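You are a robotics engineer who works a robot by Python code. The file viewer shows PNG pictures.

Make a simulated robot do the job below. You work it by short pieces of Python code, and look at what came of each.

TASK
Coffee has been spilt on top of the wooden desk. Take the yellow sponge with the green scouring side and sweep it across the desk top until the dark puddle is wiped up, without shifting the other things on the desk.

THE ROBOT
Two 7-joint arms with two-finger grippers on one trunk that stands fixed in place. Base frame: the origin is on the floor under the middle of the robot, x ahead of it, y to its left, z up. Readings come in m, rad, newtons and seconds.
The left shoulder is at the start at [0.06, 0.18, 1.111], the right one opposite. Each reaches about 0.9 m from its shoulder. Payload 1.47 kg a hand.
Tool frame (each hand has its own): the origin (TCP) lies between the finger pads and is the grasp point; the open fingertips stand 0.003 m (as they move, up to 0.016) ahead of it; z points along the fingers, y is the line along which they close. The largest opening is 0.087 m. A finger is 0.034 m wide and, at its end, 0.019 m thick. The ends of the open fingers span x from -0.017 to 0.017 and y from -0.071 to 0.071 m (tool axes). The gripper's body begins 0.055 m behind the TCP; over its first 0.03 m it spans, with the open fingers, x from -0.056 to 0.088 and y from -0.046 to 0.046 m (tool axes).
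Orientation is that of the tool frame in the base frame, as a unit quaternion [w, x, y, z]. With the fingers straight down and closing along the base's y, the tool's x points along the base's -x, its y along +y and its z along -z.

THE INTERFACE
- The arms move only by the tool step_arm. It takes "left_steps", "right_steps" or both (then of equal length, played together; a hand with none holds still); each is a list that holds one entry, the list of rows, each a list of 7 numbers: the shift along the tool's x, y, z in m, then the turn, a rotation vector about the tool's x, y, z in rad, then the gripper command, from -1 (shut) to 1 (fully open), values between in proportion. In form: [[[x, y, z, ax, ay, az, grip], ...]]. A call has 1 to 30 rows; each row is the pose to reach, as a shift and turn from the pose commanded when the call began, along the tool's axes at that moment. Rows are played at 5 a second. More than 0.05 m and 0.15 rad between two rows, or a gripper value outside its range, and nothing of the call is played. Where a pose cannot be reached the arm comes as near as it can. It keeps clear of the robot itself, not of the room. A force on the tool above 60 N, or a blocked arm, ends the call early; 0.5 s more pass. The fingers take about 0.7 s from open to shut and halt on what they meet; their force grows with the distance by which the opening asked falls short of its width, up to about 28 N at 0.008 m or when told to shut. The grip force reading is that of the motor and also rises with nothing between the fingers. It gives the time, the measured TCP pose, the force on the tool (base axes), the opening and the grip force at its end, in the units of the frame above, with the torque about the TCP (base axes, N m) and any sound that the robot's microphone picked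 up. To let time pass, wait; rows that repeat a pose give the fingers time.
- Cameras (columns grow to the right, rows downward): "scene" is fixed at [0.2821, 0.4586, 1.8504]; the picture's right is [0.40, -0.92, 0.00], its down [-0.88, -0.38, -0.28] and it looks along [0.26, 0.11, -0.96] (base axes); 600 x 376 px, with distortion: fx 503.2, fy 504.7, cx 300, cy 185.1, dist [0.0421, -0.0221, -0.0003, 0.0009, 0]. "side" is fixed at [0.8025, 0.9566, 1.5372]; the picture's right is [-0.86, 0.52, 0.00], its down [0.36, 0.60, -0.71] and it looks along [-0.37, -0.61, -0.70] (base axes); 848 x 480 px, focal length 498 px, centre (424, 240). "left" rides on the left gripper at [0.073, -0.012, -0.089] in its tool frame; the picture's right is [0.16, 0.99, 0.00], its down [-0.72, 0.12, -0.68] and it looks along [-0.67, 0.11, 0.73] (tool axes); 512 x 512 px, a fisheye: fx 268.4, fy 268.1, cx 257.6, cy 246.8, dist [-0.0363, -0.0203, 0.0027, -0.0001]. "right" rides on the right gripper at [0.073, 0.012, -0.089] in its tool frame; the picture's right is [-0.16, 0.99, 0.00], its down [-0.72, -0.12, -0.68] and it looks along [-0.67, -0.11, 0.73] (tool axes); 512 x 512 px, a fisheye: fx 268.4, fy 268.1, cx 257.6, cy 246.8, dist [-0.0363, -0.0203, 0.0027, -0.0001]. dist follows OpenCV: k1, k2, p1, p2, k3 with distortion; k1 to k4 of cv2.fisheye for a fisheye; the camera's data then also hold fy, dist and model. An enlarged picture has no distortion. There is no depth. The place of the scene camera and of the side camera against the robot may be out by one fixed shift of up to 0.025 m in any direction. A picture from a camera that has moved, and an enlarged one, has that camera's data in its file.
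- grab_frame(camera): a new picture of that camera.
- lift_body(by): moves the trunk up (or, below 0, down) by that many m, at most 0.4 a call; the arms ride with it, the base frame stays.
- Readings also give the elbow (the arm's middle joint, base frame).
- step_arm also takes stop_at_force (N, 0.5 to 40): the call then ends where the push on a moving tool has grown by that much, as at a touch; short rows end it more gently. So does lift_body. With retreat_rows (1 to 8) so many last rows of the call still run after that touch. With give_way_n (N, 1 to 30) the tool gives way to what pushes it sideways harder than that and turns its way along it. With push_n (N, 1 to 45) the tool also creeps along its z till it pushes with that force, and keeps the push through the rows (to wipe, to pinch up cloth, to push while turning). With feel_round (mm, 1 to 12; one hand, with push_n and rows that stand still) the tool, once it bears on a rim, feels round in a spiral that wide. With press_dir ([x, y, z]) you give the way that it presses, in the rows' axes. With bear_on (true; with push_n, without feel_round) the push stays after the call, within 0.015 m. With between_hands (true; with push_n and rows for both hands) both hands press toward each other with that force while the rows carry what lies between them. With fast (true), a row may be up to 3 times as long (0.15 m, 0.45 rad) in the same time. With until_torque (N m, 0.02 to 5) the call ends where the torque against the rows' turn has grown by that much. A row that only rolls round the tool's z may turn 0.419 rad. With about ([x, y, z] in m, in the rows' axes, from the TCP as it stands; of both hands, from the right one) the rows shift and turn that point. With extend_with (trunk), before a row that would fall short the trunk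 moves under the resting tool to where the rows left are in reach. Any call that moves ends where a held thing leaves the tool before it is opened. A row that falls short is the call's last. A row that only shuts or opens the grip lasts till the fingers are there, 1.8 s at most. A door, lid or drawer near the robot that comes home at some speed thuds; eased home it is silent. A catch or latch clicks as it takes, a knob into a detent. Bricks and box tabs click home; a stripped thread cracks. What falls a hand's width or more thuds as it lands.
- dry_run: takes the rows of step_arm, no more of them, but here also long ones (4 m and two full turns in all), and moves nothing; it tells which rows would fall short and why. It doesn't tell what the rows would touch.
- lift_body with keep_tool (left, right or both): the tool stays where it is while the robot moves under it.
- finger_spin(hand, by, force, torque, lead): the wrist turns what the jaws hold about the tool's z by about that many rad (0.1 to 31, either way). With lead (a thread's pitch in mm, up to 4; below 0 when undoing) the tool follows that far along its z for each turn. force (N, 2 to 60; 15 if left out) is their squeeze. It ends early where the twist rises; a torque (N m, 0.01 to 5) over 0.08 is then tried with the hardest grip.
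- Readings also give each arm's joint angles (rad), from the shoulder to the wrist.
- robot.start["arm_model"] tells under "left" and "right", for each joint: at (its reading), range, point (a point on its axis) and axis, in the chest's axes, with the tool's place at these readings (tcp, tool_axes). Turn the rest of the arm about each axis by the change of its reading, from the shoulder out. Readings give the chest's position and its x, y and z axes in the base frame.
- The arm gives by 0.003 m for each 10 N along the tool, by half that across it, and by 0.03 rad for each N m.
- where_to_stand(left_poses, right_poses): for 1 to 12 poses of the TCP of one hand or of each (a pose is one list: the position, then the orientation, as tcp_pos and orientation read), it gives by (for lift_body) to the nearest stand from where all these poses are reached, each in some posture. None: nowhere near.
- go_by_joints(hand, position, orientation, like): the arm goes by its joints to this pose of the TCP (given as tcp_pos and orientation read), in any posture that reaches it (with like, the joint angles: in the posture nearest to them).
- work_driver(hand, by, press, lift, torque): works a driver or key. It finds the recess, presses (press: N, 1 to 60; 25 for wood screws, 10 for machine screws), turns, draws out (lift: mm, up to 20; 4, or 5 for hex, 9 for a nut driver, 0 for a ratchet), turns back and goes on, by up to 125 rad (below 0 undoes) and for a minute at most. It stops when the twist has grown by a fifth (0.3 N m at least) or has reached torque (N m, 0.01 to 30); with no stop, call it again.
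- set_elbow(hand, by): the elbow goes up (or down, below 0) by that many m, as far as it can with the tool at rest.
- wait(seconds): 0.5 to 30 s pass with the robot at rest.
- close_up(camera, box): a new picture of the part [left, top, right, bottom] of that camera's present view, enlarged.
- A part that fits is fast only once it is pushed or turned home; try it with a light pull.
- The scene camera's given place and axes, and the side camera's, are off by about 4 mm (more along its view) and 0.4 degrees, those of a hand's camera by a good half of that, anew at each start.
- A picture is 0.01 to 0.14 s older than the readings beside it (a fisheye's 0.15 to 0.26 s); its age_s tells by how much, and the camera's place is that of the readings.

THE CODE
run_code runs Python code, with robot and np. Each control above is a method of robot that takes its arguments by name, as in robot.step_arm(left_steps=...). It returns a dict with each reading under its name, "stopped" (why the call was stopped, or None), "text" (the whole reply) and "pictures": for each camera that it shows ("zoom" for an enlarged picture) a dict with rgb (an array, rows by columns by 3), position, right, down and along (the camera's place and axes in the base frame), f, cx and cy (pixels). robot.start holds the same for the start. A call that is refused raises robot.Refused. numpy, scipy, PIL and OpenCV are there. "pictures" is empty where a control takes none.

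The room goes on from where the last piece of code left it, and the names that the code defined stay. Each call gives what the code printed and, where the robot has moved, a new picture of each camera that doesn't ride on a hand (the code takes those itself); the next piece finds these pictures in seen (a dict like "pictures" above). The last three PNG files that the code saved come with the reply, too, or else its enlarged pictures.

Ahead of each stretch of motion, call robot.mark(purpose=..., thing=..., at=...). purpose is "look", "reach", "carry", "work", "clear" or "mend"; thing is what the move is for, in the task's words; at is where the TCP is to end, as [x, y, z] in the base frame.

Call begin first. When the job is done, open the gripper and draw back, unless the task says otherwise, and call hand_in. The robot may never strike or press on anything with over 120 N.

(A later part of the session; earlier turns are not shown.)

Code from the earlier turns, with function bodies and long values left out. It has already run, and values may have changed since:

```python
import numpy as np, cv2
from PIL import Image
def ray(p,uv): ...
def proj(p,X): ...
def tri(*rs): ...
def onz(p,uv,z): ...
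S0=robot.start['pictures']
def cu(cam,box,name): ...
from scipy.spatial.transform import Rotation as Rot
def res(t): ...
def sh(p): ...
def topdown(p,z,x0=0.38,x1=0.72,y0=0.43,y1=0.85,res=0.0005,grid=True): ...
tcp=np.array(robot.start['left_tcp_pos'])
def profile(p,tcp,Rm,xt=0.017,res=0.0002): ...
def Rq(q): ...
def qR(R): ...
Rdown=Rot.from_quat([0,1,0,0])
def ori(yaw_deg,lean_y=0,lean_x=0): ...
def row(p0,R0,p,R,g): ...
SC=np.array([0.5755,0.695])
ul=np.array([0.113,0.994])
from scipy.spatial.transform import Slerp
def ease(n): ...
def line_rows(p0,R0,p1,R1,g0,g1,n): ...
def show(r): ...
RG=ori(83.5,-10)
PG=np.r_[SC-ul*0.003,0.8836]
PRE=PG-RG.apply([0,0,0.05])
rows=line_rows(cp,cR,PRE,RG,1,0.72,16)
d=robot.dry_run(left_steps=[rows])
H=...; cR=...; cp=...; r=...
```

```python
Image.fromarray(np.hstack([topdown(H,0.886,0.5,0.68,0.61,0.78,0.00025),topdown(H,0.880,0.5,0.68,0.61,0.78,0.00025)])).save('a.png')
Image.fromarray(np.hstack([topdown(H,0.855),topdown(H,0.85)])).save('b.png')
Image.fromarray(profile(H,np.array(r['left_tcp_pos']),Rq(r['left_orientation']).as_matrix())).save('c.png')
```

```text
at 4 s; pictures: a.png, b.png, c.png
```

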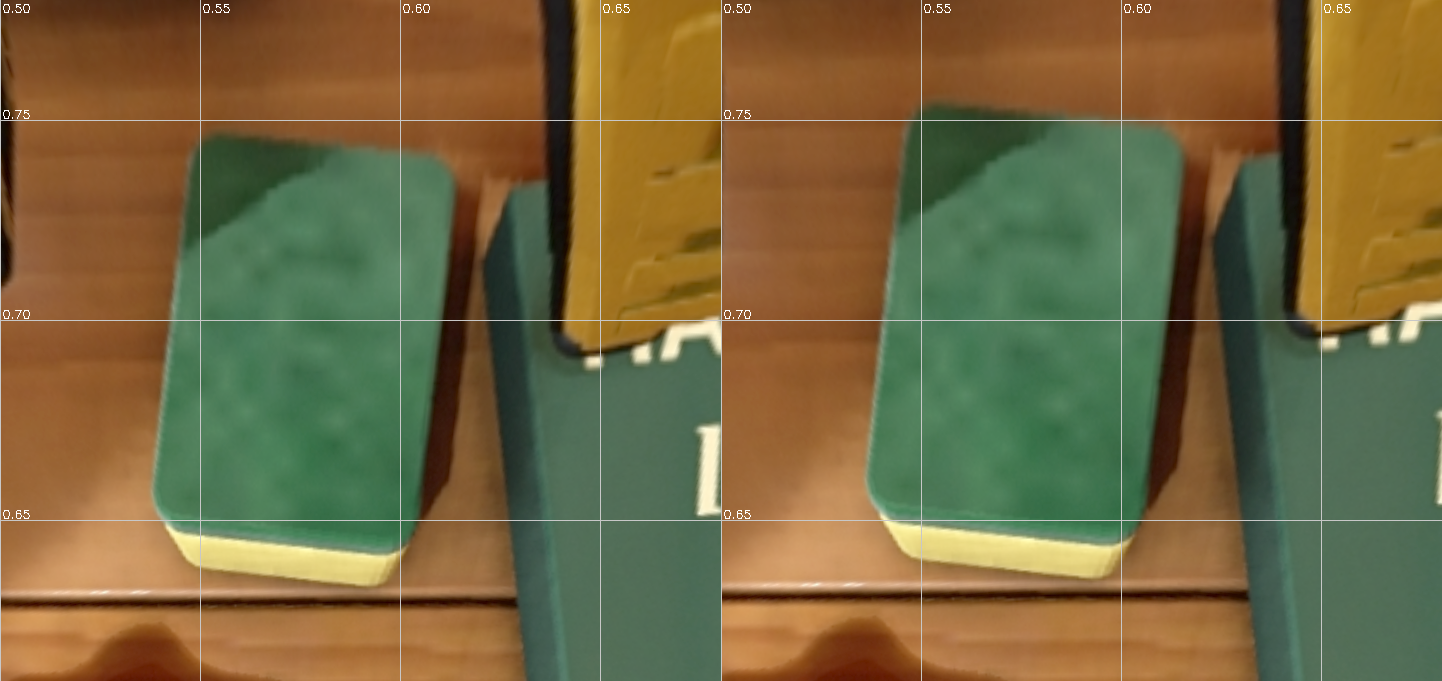

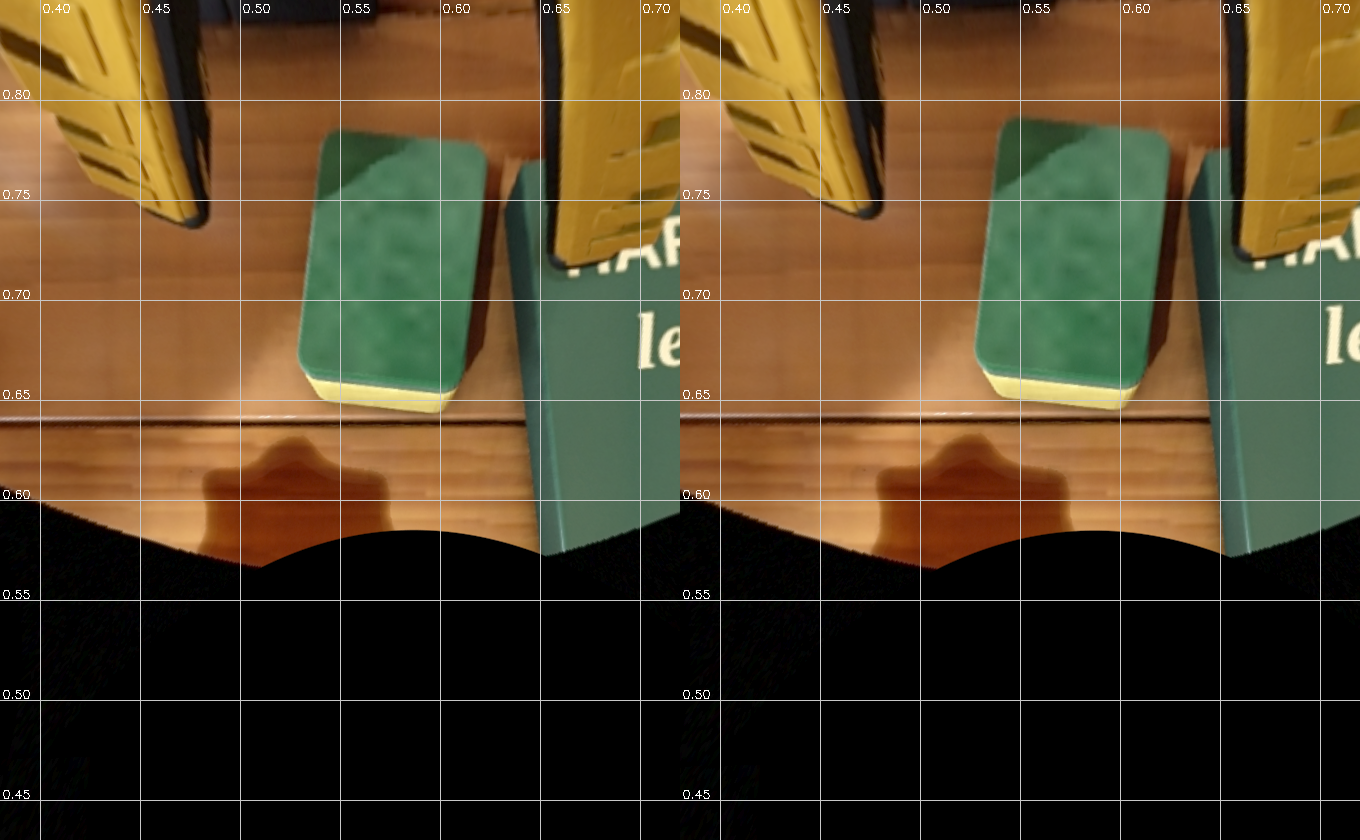

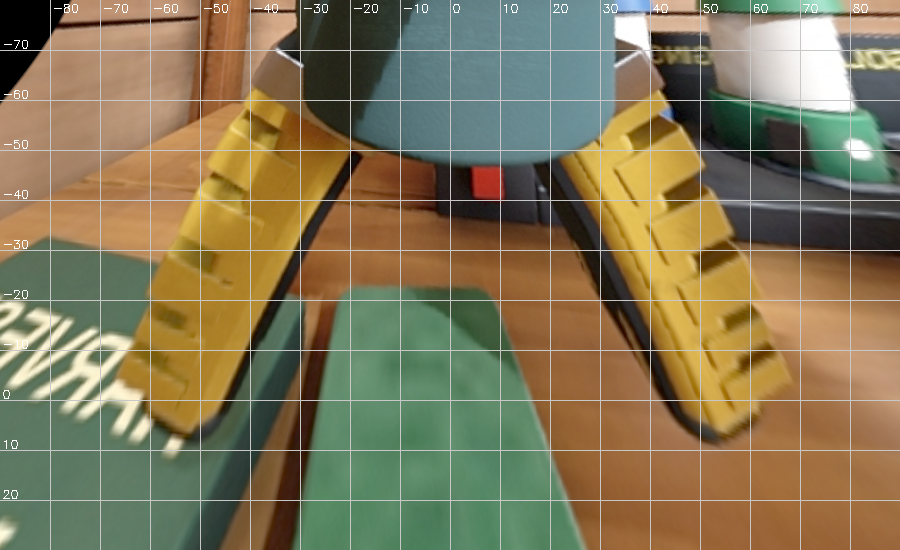

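```python
PG=np.r_[SC-ul*0.003,0.8828]+np.array([0.0005,0.0005,0])
gw=lambda w:2*w/0.087-1
rows=line_rows(cp,cR,PG,RG,0.72,0.72,7)
rows+=[row(cp,cR,PG,RG,0.72)]+[row(cp,cR,PG,RG,gw(0.055))]*2
robot.mark(purpose='reach',thing='yellow sponge',at=list(map(float,PG)))
r=robot.step_arm(left_steps=[rows]);show(r);cp,cR=PG,RG
H=robot.grab_frame(camera='left')['pictures']['left'];Image.fromarray(H['rgb']).resize((1024,1024),Image.LANCZOS).save('a.png')
B2=cu('side',[390,330,550,460],'b')
Image.fromarray(profile(H,np.array(r['left_tcp_pos']),Rq(r['left_orientation']).as_matrix())).save('c.png')
```

```text
stopped None t 6.2
  left_tcp_pos [0.5754, 0.6929, 0.8834]
  left_orientation [0.066, -0.662, 0.744, 0.059]
  left_force [-0.3, 1.3, 1.0]
  left_torque [0.01, 0.01, 0.04]
  left_gripper_width 0.0572
  left_grip_force 6.2
  left_joint angles [0.693, 1.236, -0.274, 0.326, -0.115, 1.216, 0.737]
  chest position [0.0296, -0.0001, 1.1116]
b (480, 848, 3) {'position': array([0.8025, 0.9566, 1.5372]), 'right': array([-0.8556,  0.5177,  0.    ]), 'down': array([ 0.3638,  0.6013, -0.7114]), 'along': array([-0.3683, -0.6086, -0.7028]), 'f': 1837.2, 'cx': 254.2, 'cy': -332.3, 'age_s': 0.049}
at 6 s; pictures: scene, side, a.png, b.png, c.png
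```

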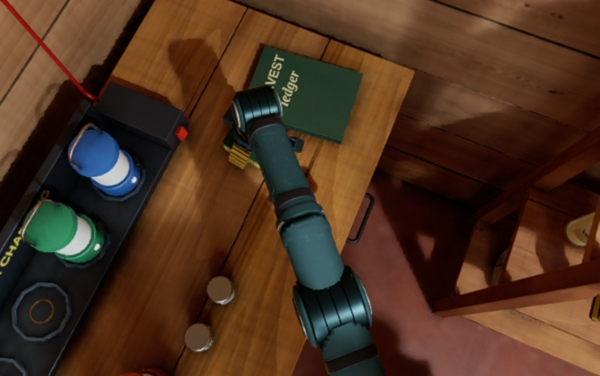

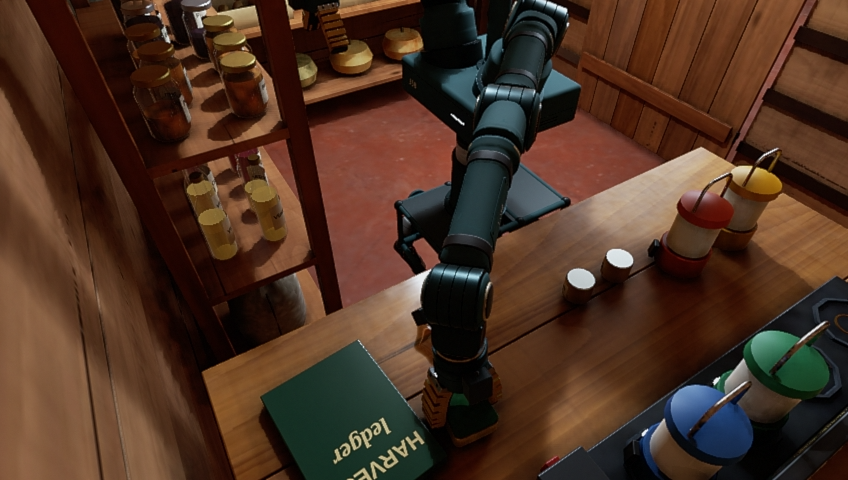

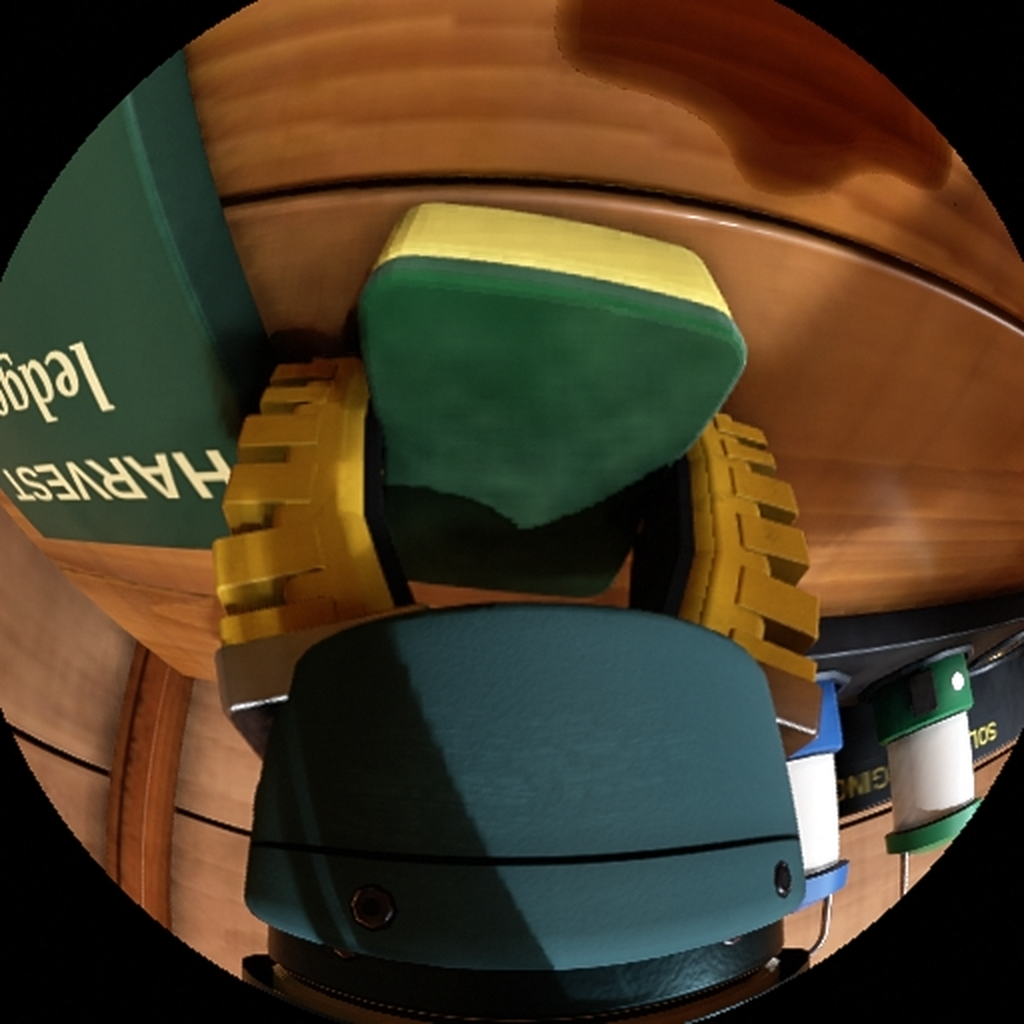

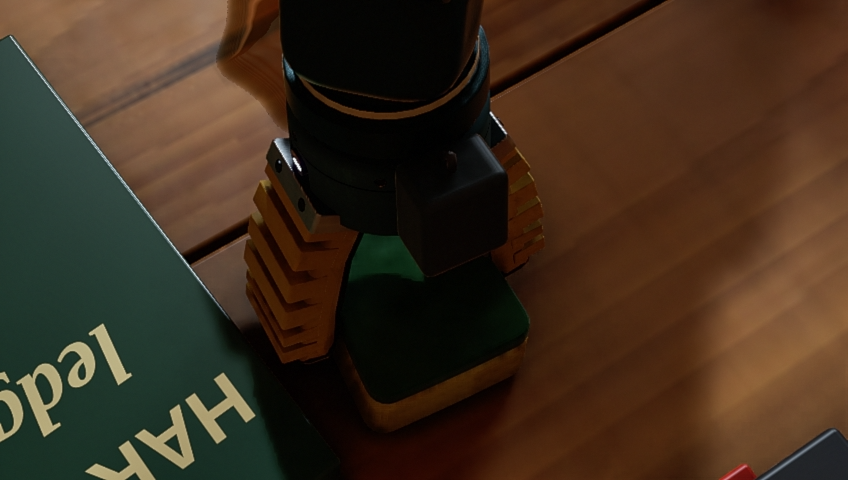

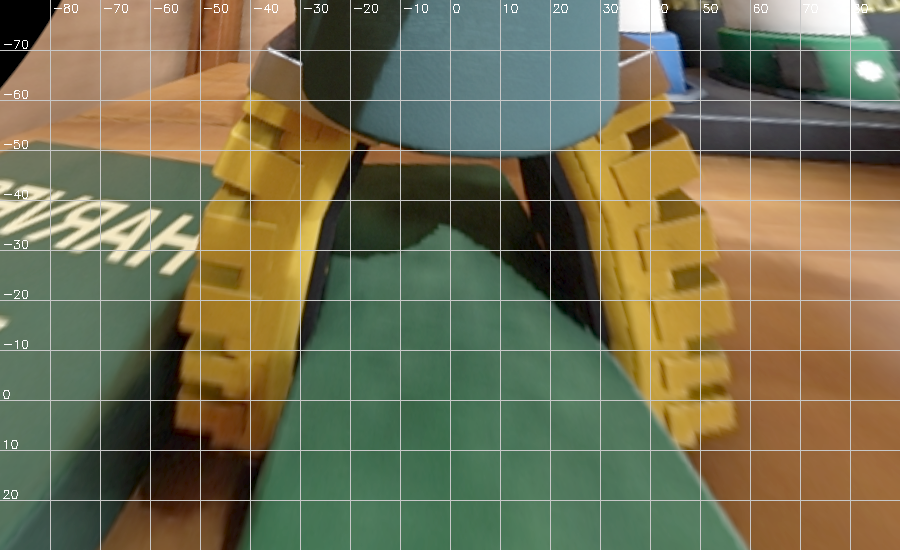

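```python
G=gw(0.050)
RW=ori(90,-10)
def bez(P,t):
    P=[np.array(p,float) for p in P]
    while len(P)>1: P=[a+(b-a)*t for a,b in zip(P[:-1],P[1:])]
    return P[0]
def bez_rows(P,R0,R1,g,n):
    sl=Slerp([0,1],Rot.concatenate([R0,R1]))
    return [row(np.array(P[0]),R0,bez(P,t),sl(t),g) for t in ease(n)]
W0=np.array([0.562,0.598,0.886])
rows=[row(cp,cR,cp,cR,G)]+bez_rows([cp,cp+[-0.004,-0.008,0.045],W0+[0,0.005,0.045],W0],cR,RW,G,12)
d=robot.dry_run(left_steps=[rows]);print(d['text'])
if 'every row' in d['text']:
    robot.mark(purpose='carry',thing='yellow sponge',at=list(map(float,W0)))
    r=robot.step_arm(left_steps=[rows]);show(r);cp,cR=W0,RW
    H=robot.grab_frame(camera='left')['pictures']['left'];Image.fromarray(H['rgb']).resize((1024,1024),Image.LANCZOS).save('a.png')
    B2=cu('side',[370,280,530,410],'b')
```

```text
every row is in reach
stopped stopped in row 10 (left hand): the held thing left the tool; the commanded pose is now the measured one t 8.9
  left_tcp_pos [0.5633, 0.6083, 0.9054]
  left_orientation [0.062, -0.696, 0.712, 0.063]
  left_force [-0.6, 0.1, -0.4]
  left_torque [0.01, -0.05, -0.03]
  left_gripper_width 0.0517
  left_grip_force 4.5
  left_joint angles [0.459, 0.887, -0.368, 1.086, -0.169, 0.878, 0.984]
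  chest position [0.0301, -0.0001, 1.1116]
b (480, 848, 3) {'position': array([0.8025, 0.9566, 1.5372]), 'right': array([-0.8556,  0.5177,  0.    ]), 'down': array([ 0.3638,  0.6013, -0.7114]), 'along': array([-0.3683, -0.6086, -0.7028]), 'f': 1837.2, 'cx': 328.0, 'cy': -147.7, 'age_s': 0.037}
at 9 s; pictures: scene, side, a.png, b.png
```

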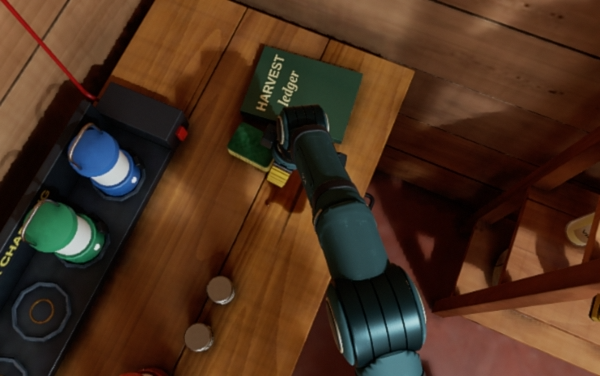

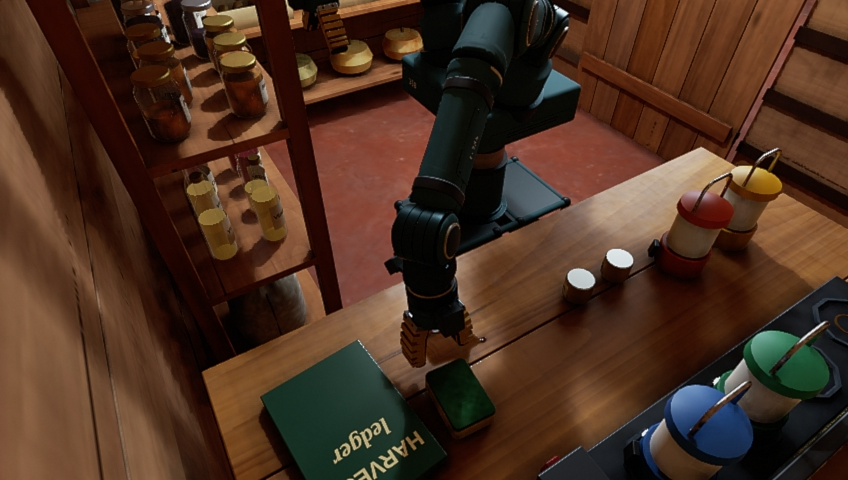

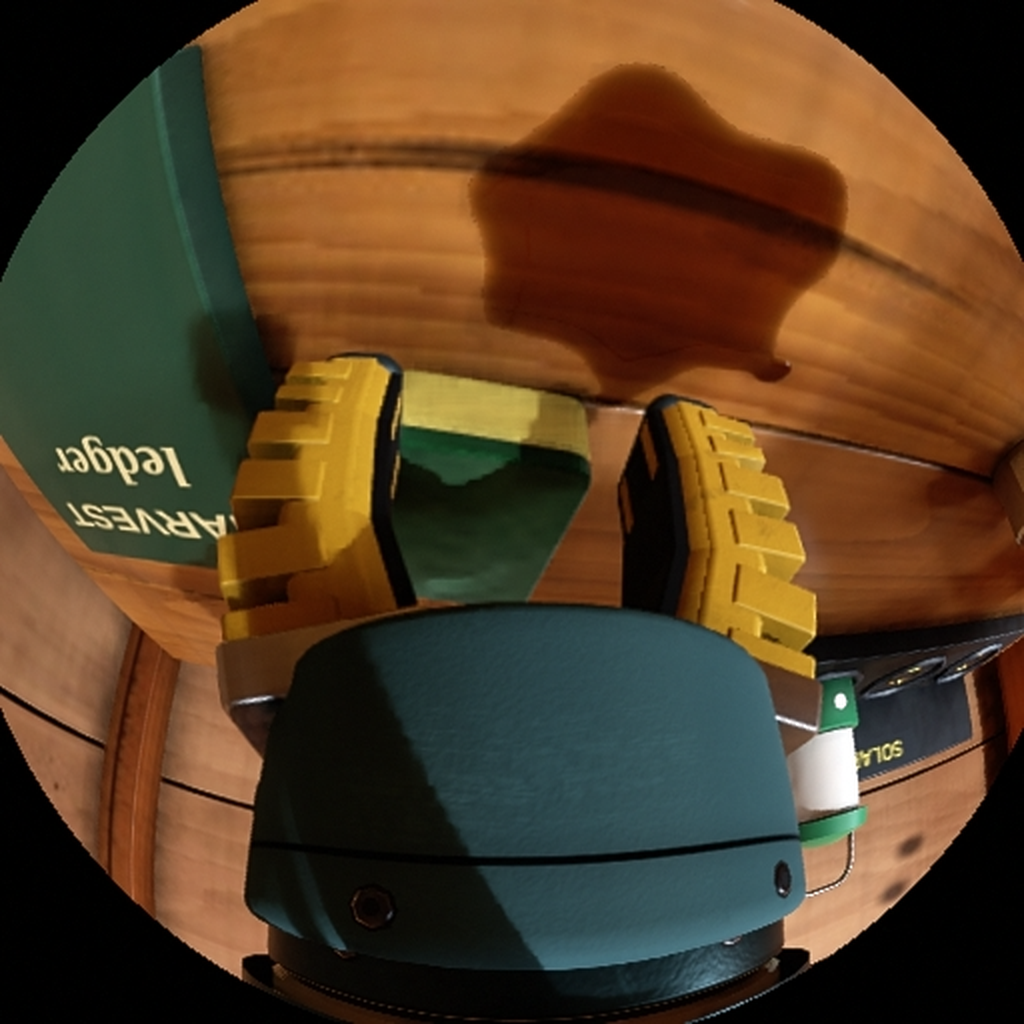

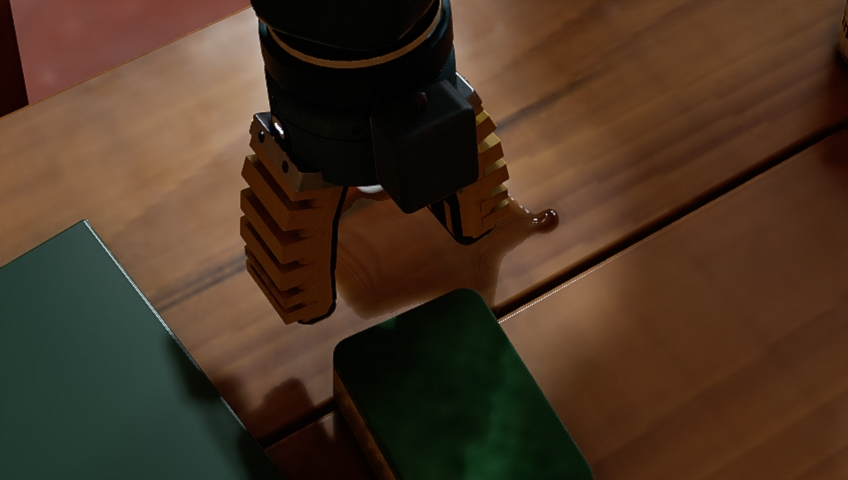

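```python
print(r['text'])
cp=np.array(r['left_tcp_pos']);cR=Rq(r['left_orientation'])
Image.fromarray(profile(H,cp,cR.as_matrix())).save('c.png')
B4=robot.close_up(camera='side',box=[400,345,520,455])['pictures']['zoom']
B3=robot.close_up(camera='scene',box=[205,105,305,180])['pictures']['zoom']
Image.fromarray(np.hstack([topdown(sh(B3),0.886,0.5,0.68,0.61,0.78,0.00025),topdown(sh(B4),0.886,0.5,0.68,0.61,0.78,0.00025)])).save('b.png')
Image.fromarray(np.hstack([topdown(H,0.887,0.5,0.68,0.61,0.78,0.00025),topdown(H,0.855,0.45,0.68,0.5,0.67,0.00025)[:680].tolist()+[np.zeros((len(np.arange(0.45,0.68,0.00025)),3)).tolist()]]).astype(np.uint8)).save('a.png')
```

```text
time: 8.9
left_tcp_pos: [0.5633, 0.6083, 0.9054]
left_orientation: [0.062, -0.696, 0.712, 0.063]
left_force: [-0.6, 0.1, -0.4]
left_torque: [0.01, -0.05, -0.03]
left_gripper_width: 0.0517
left_grip_force: 4.5
left_joint angles: [0.459, 0.887, -0.368, 1.086, -0.169, 0.878, 0.984]
left_elbow: [0.326, 0.389, 1.2533]
right_tcp_pos: [0.4636, 0.0388, 1.1284]
right_orientation: [-0.001, 0.0, 1.0, 0.0]
right_force: [0.7, 0.1, -0.1]
right_torque: [0.01, -0.01, 0.0]
right_gripper_width: 0.0869
right_grip_force: 0.1
right_joint angles: [-0.677, 0.49, -0.096, 1.759, -0.274, 1.108, 0.738]
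right_elbow: [0.2227, -0.1686, 1.4364]
left joints allow a turn about the tool's z of: [4.363, -2.443]
trunk travel left (down, up): [-0.11, 0.12]
chest position: [0.0301, -0.0001, 1.1116]
chest axes: [[1.0, 0.0001, -0.0003], [-0.0001, 1.0, 0.0001], [0.0003, -0.0001, 1.0]]
stopped in row 10 (left hand): the held thing left the tool; the commanded pose is now the measured one
at 9 s; pictures: c.png, b.png, a.png
```

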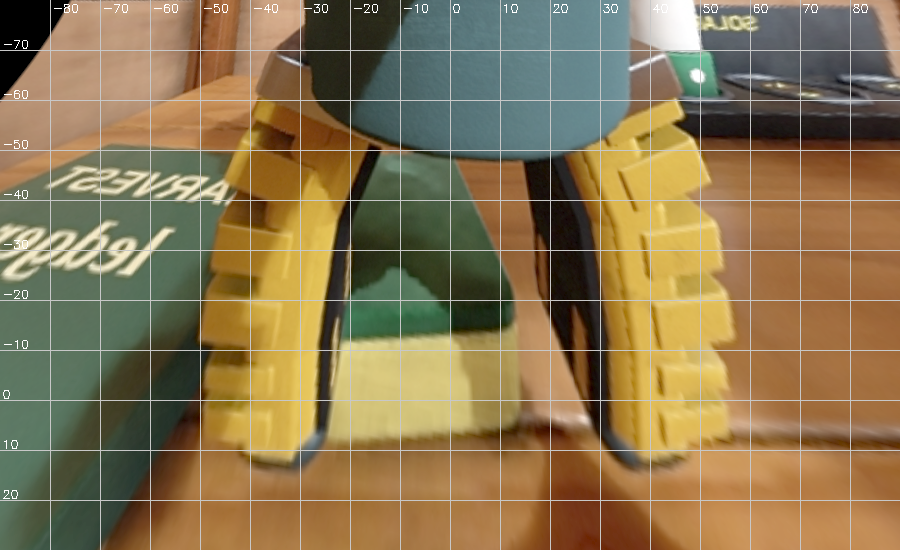

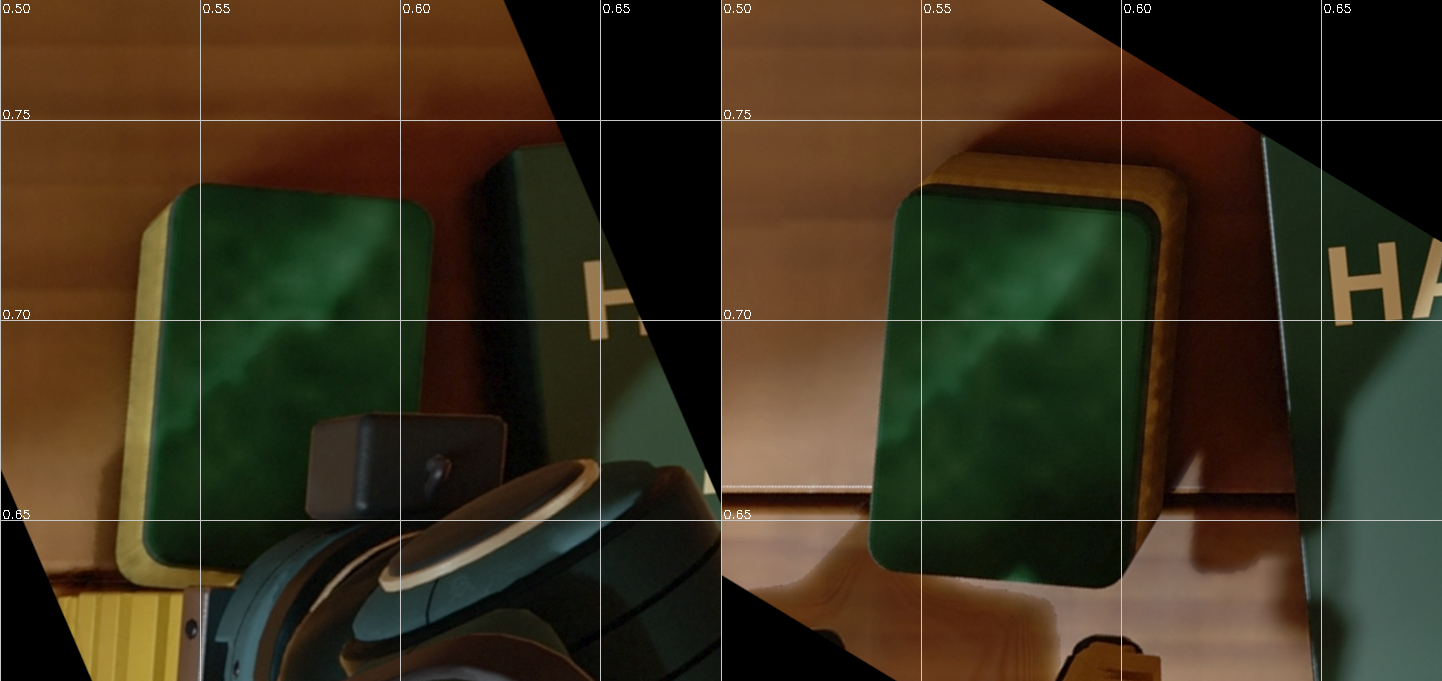

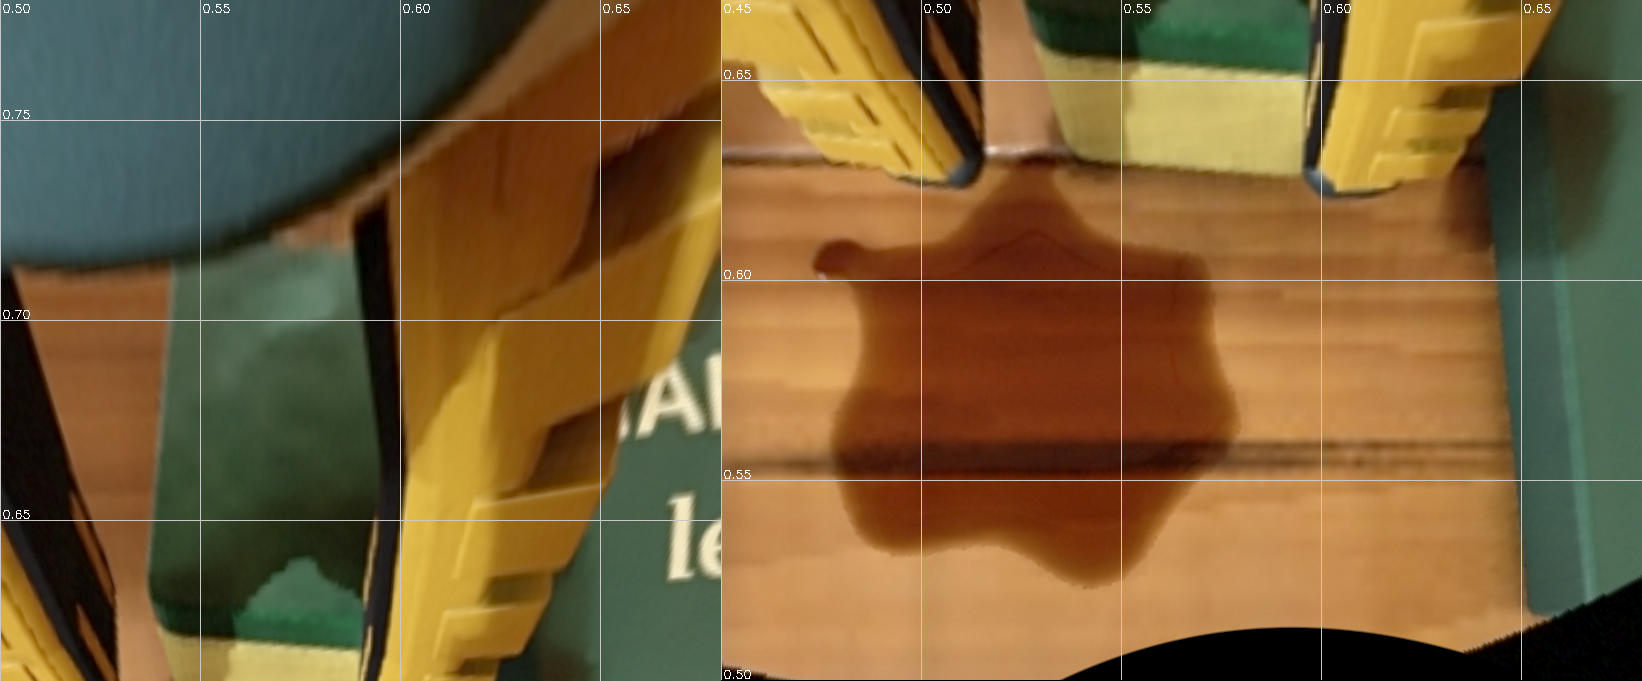

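```python
g=robot.grab_frame(camera='left');print(g['text']);print(g['pictures']['left']['position'],H['position'])
if 'left_tcp_pos' in g: print(g['left_tcp_pos'])
SC2=np.array([0.572,0.6835]);a=np.radians(4.7);ul2=np.array([np.sin(a),np.cos(a)])
RG=ori(85.3,-6);PG=np.r_[SC2-ul2*0.005,0.8755]+[-0.001,0,0]
PRE=PG+[0,0,0.028]
rows=bez_rows([cp,cp+[0,0.012,0.022],PRE+[0,0,0.025],PRE],cR,RG,gw(0.065),9)
d=robot.dry_run(left_steps=[rows+[row(cp,cR,PG,RG,gw(0.065))]]);print(d['text'])
if 'every row' in d['text']:
    robot.mark(purpose='mend',thing='yellow sponge',at=list(map(float,PG)))
    r=robot.step_arm(left_steps=[rows]);show(r);cp,cR=PRE,RG;print(PRE,np.array(qR(RG)))
    H=robot.grab_frame(camera='left')['pictures']['left'];Image.fromarray(topdown(H,0.887,0.5,0.68,0.61,0.78,0.00025)).save('a.png')
    B2=cu('side',[390,330,550,460],'b')
    Image.fromarray(profile(H,np.array(r['left_tcp_pos']),Rq(r['left_orientation']).as_matrix())).save('c.png')
```

```text
taken
[0.5715 0.5177 0.9815] [0.5715 0.5177 0.9815]
every row is in reach
stopped None t 11.3
  left_tcp_pos [0.5703, 0.6769, 0.9037]
  left_orientation [0.039, -0.677, 0.734, 0.036]
  left_force [0.2, 1.1, 0.4]
  left_torque [0.04, -0.01, 0.03]
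  left_gripper_width 0.0667
  left_grip_force 2.7
  left_joint angles [0.663, 1.124, -0.272, 0.497, -0.087, 1.211, 0.761]
  chest position [0.0298, 0.0001, 1.1116]
[0.5706 0.6785 0.9035] [ 0.0385 -0.6766  0.7345  0.0355]
b (480, 848, 3) {'position': array([0.8025, 0.9566, 1.5372]), 'right': array([-0.8556,  0.5177,  0.    ]), 'down': array([ 0.3638,  0.6013, -0.7114]), 'along': array([-0.3683, -0.6086, -0.7028]), 'f': 1837.2, 'cx': 254.2, 'cy': -332.3, 'age_s': 0.029}
at 11 s; pictures: scene, side, a.png, b.png, c.png
```

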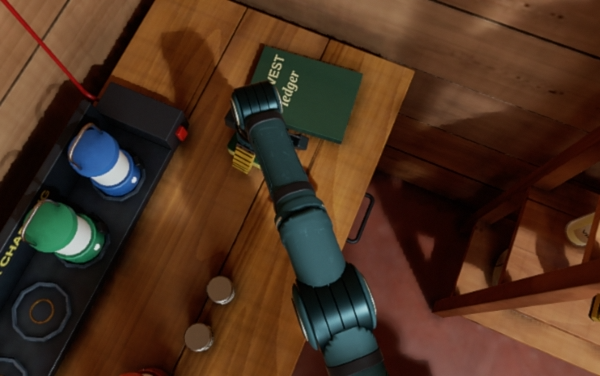

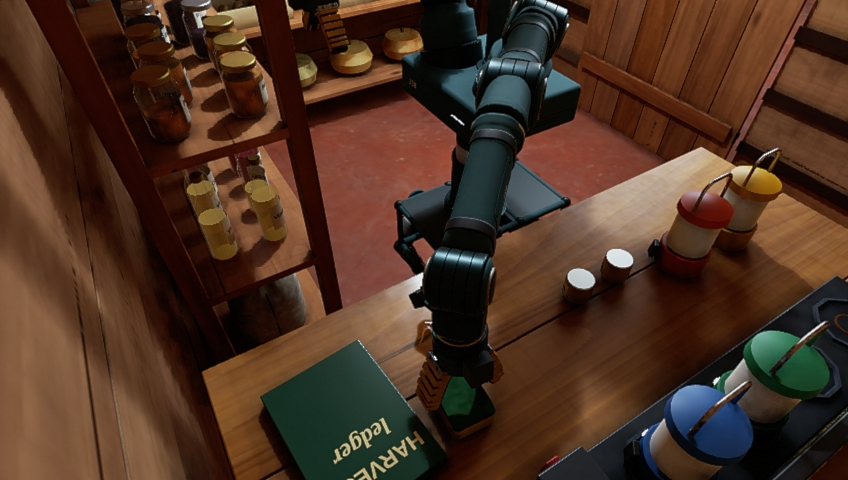

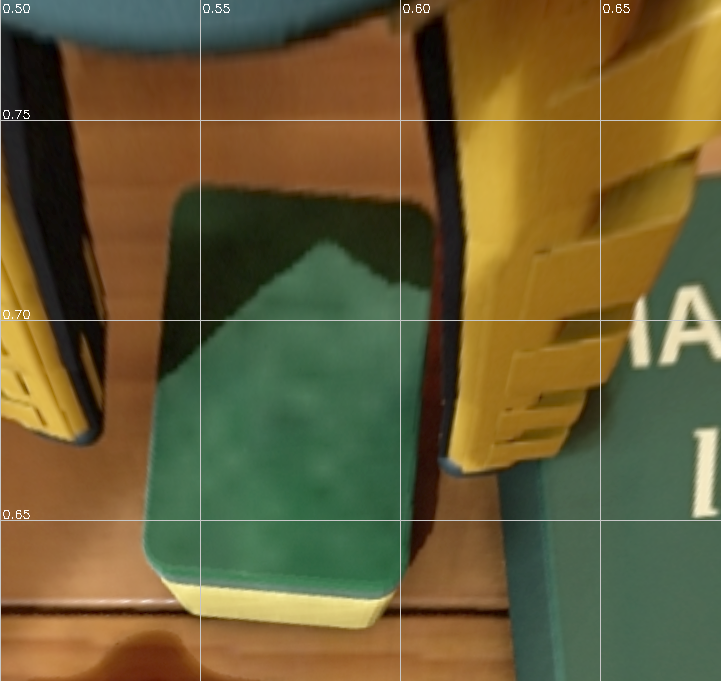

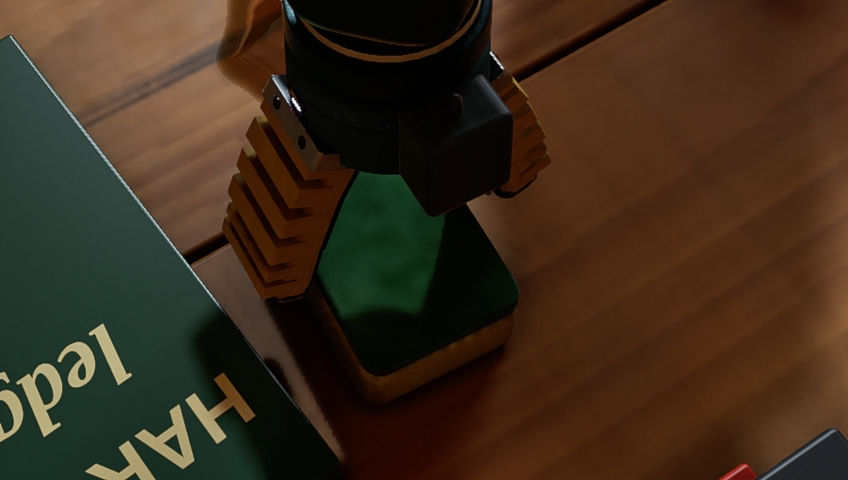

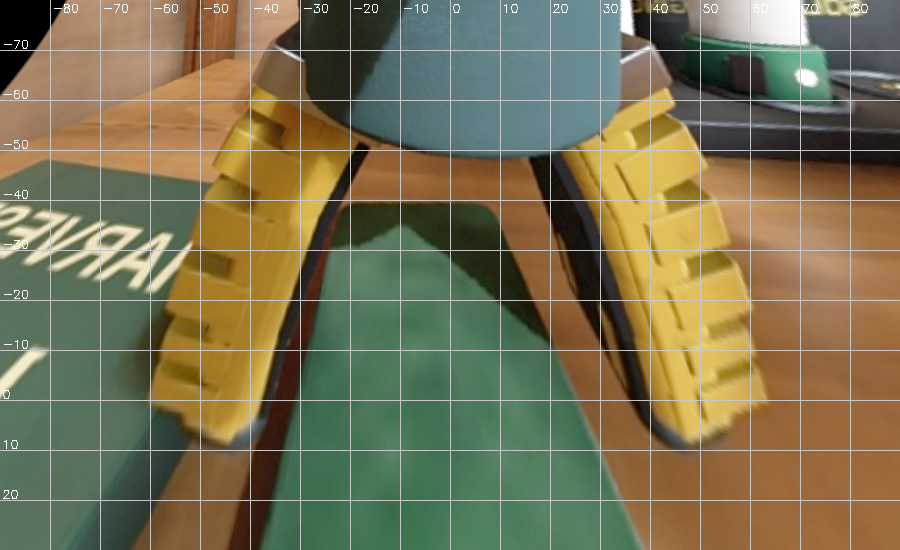

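```python
G=gw(0.048)
rows=line_rows(cp,cR,PG,RG,gw(0.065),gw(0.065),5)+[row(cp,cR,PG,RG,G)]*3
r=robot.step_arm(left_steps=[rows]);show(r);cp,cR=PG,RG
H=robot.grab_frame(camera='left')['pictures']['left'];Image.fromarray(H['rgb']).resize((1024,1024),Image.LANCZOS).save('a.png')
B2=cu('side',[390,330,550,460],'b')
Image.fromarray(profile(H,np.array(r['left_tcp_pos']),Rq(r['left_orientation']).as_matrix())).save('c.png')
```

```text
stopped None t 13.7
  left_tcp_pos [0.5684, 0.6766, 0.8768]
  left_orientation [0.041, -0.677, 0.734, 0.035]
  left_force [0.8, 0.1, 1.9]
  left_torque [0.0, -0.04, 0.0]
  left_gripper_width 0.0508
  left_grip_force 9.2
  left_joint angles [0.677, 1.168, -0.269, 0.487, -0.082, 1.175, 0.761]
  chest position [0.0297, -0.0001, 1.1116]
b (480, 848, 3) {'position': array([0.8025, 0.9566, 1.5372]), 'right': array([-0.8556,  0.5177,  0.    ]), 'down': array([ 0.3638,  0.6013, -0.7114]), 'along': array([-0.3683, -0.6086, -0.7028]), 'f': 1837.2, 'cx': 254.2, 'cy': -332.3, 'age_s': 0.025}
at 14 s; pictures: scene, side, a.png, b.png, c.png
```

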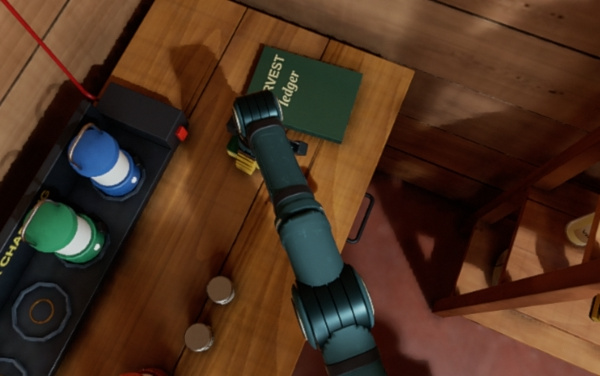

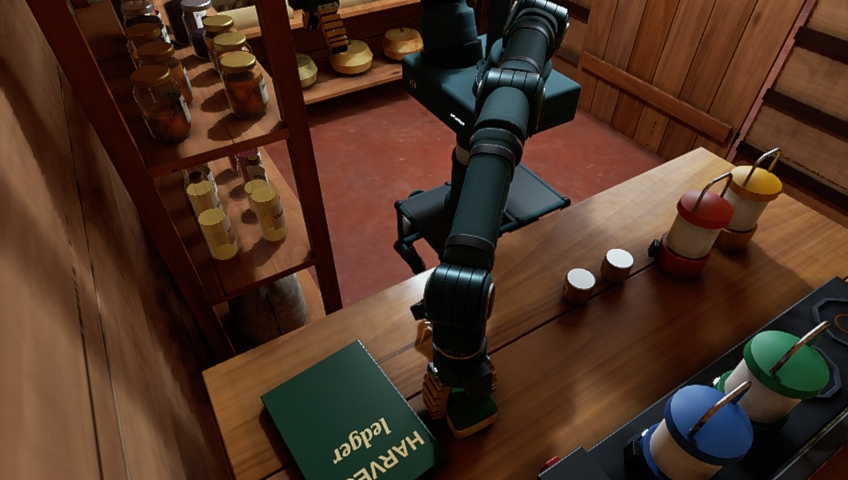

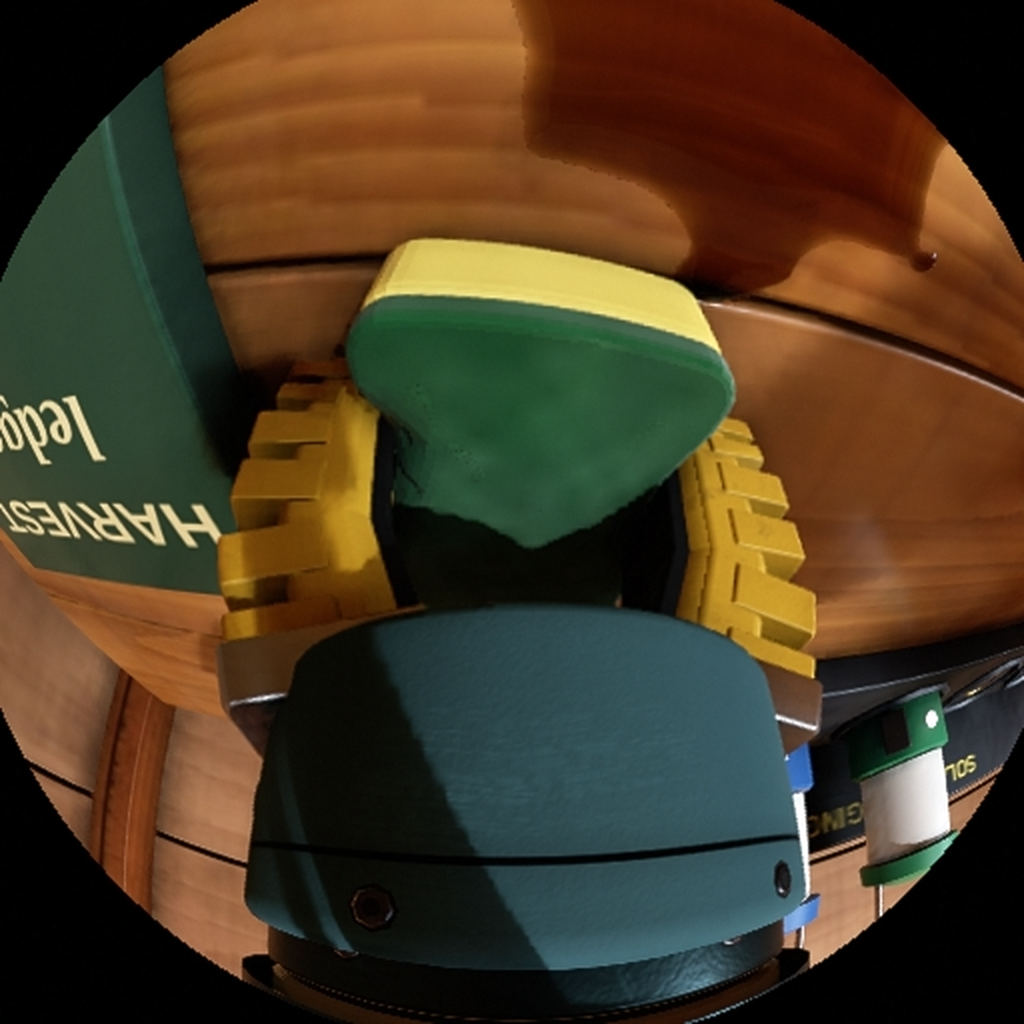

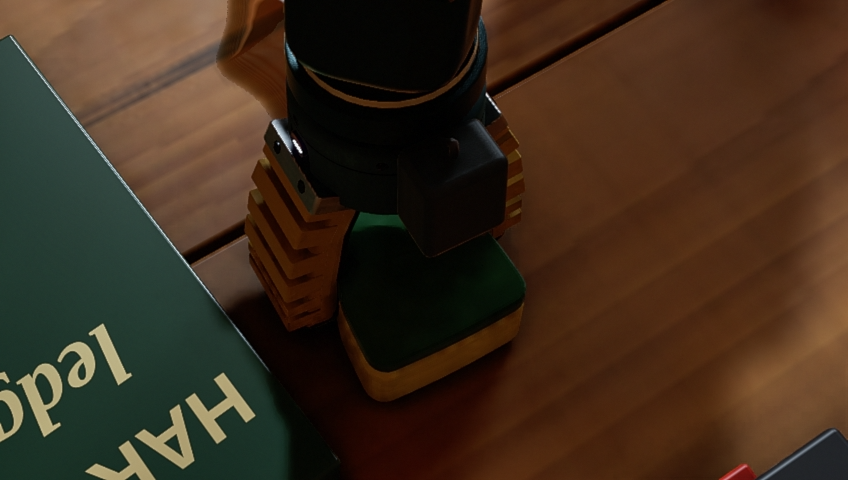

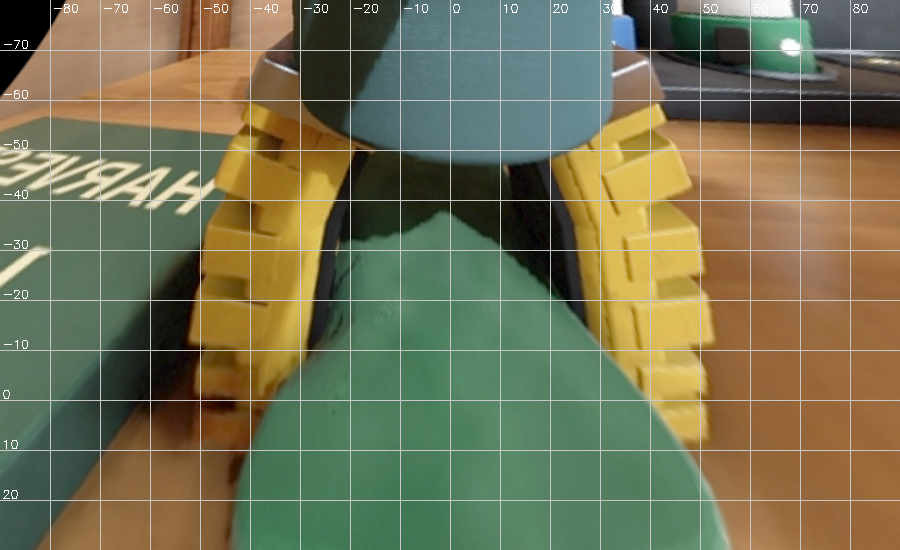

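```python
G=gw(0.038)
r=robot.step_arm(left_steps=[[row(cp,cR,cp,cR,G)]]);show(r)
if r['left_grip_force']>11:
    RW=ori(90,-6);W0=np.array([0.564,0.605,0.879])
    rows=bez_rows([cp,cp+[-0.002,-0.004,0.04],W0+[0,0.004,0.04],W0],cR,RW,G,11)
    robot.mark(purpose='carry',thing='yellow sponge',at=list(map(float,W0)))
    r=robot.step_arm(left_steps=[rows]);show(r);cp,cR=W0,RW
H=robot.grab_frame(camera='left')['pictures']['left'];Image.fromarray(H['rgb']).resize((1024,1024),Image.LANCZOS).save('a.png')
B2=cu('side',[370,290,530,420],'b')
```

```text
stopped None t 15.0
  left_tcp_pos [0.5685, 0.6765, 0.8771]
  left_orientation [0.039, -0.677, 0.734, 0.035]
  left_force [-0.8, 0.7, 0.3]
  left_torque [0.0, -0.03, 0.03]
  left_gripper_width 0.0417
  left_grip_force 11.2
  left_joint angles [0.679, 1.171, -0.269, 0.476, -0.082, 1.183, 0.761]
  chest position [0.0298, 0.0, 1.1116]
stopped None t 17.5
  left_tcp_pos [0.5631, 0.6036, 0.8798]
  left_orientation [0.037, -0.705, 0.708, 0.039]
  left_force [-0.6, 0.7, -0.3]
  left_torque [0.01, 0.01, 0.01]
  left_gripper_width 0.0413
  left_grip_force 11.5
  left_joint angles [0.506, 0.941, -0.333, 1.033, -0.112, 0.908, 0.956]
  chest position [0.0299, 0.0, 1.1116]
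b (480, 848, 3) {'position': array([0.8025, 0.9566, 1.5372]), 'right': array([-0.8556,  0.5177,  0.    ]), 'down': array([ 0.3638,  0.6013, -0.7114]), 'along': array([-0.3683, -0.6086, -0.7028]), 'f': 1837.2, 'cx': 328.0, 'cy': -184.6, 'age_s': 0.046}
at 18 s; pictures: scene, side, a.png, b.png
```

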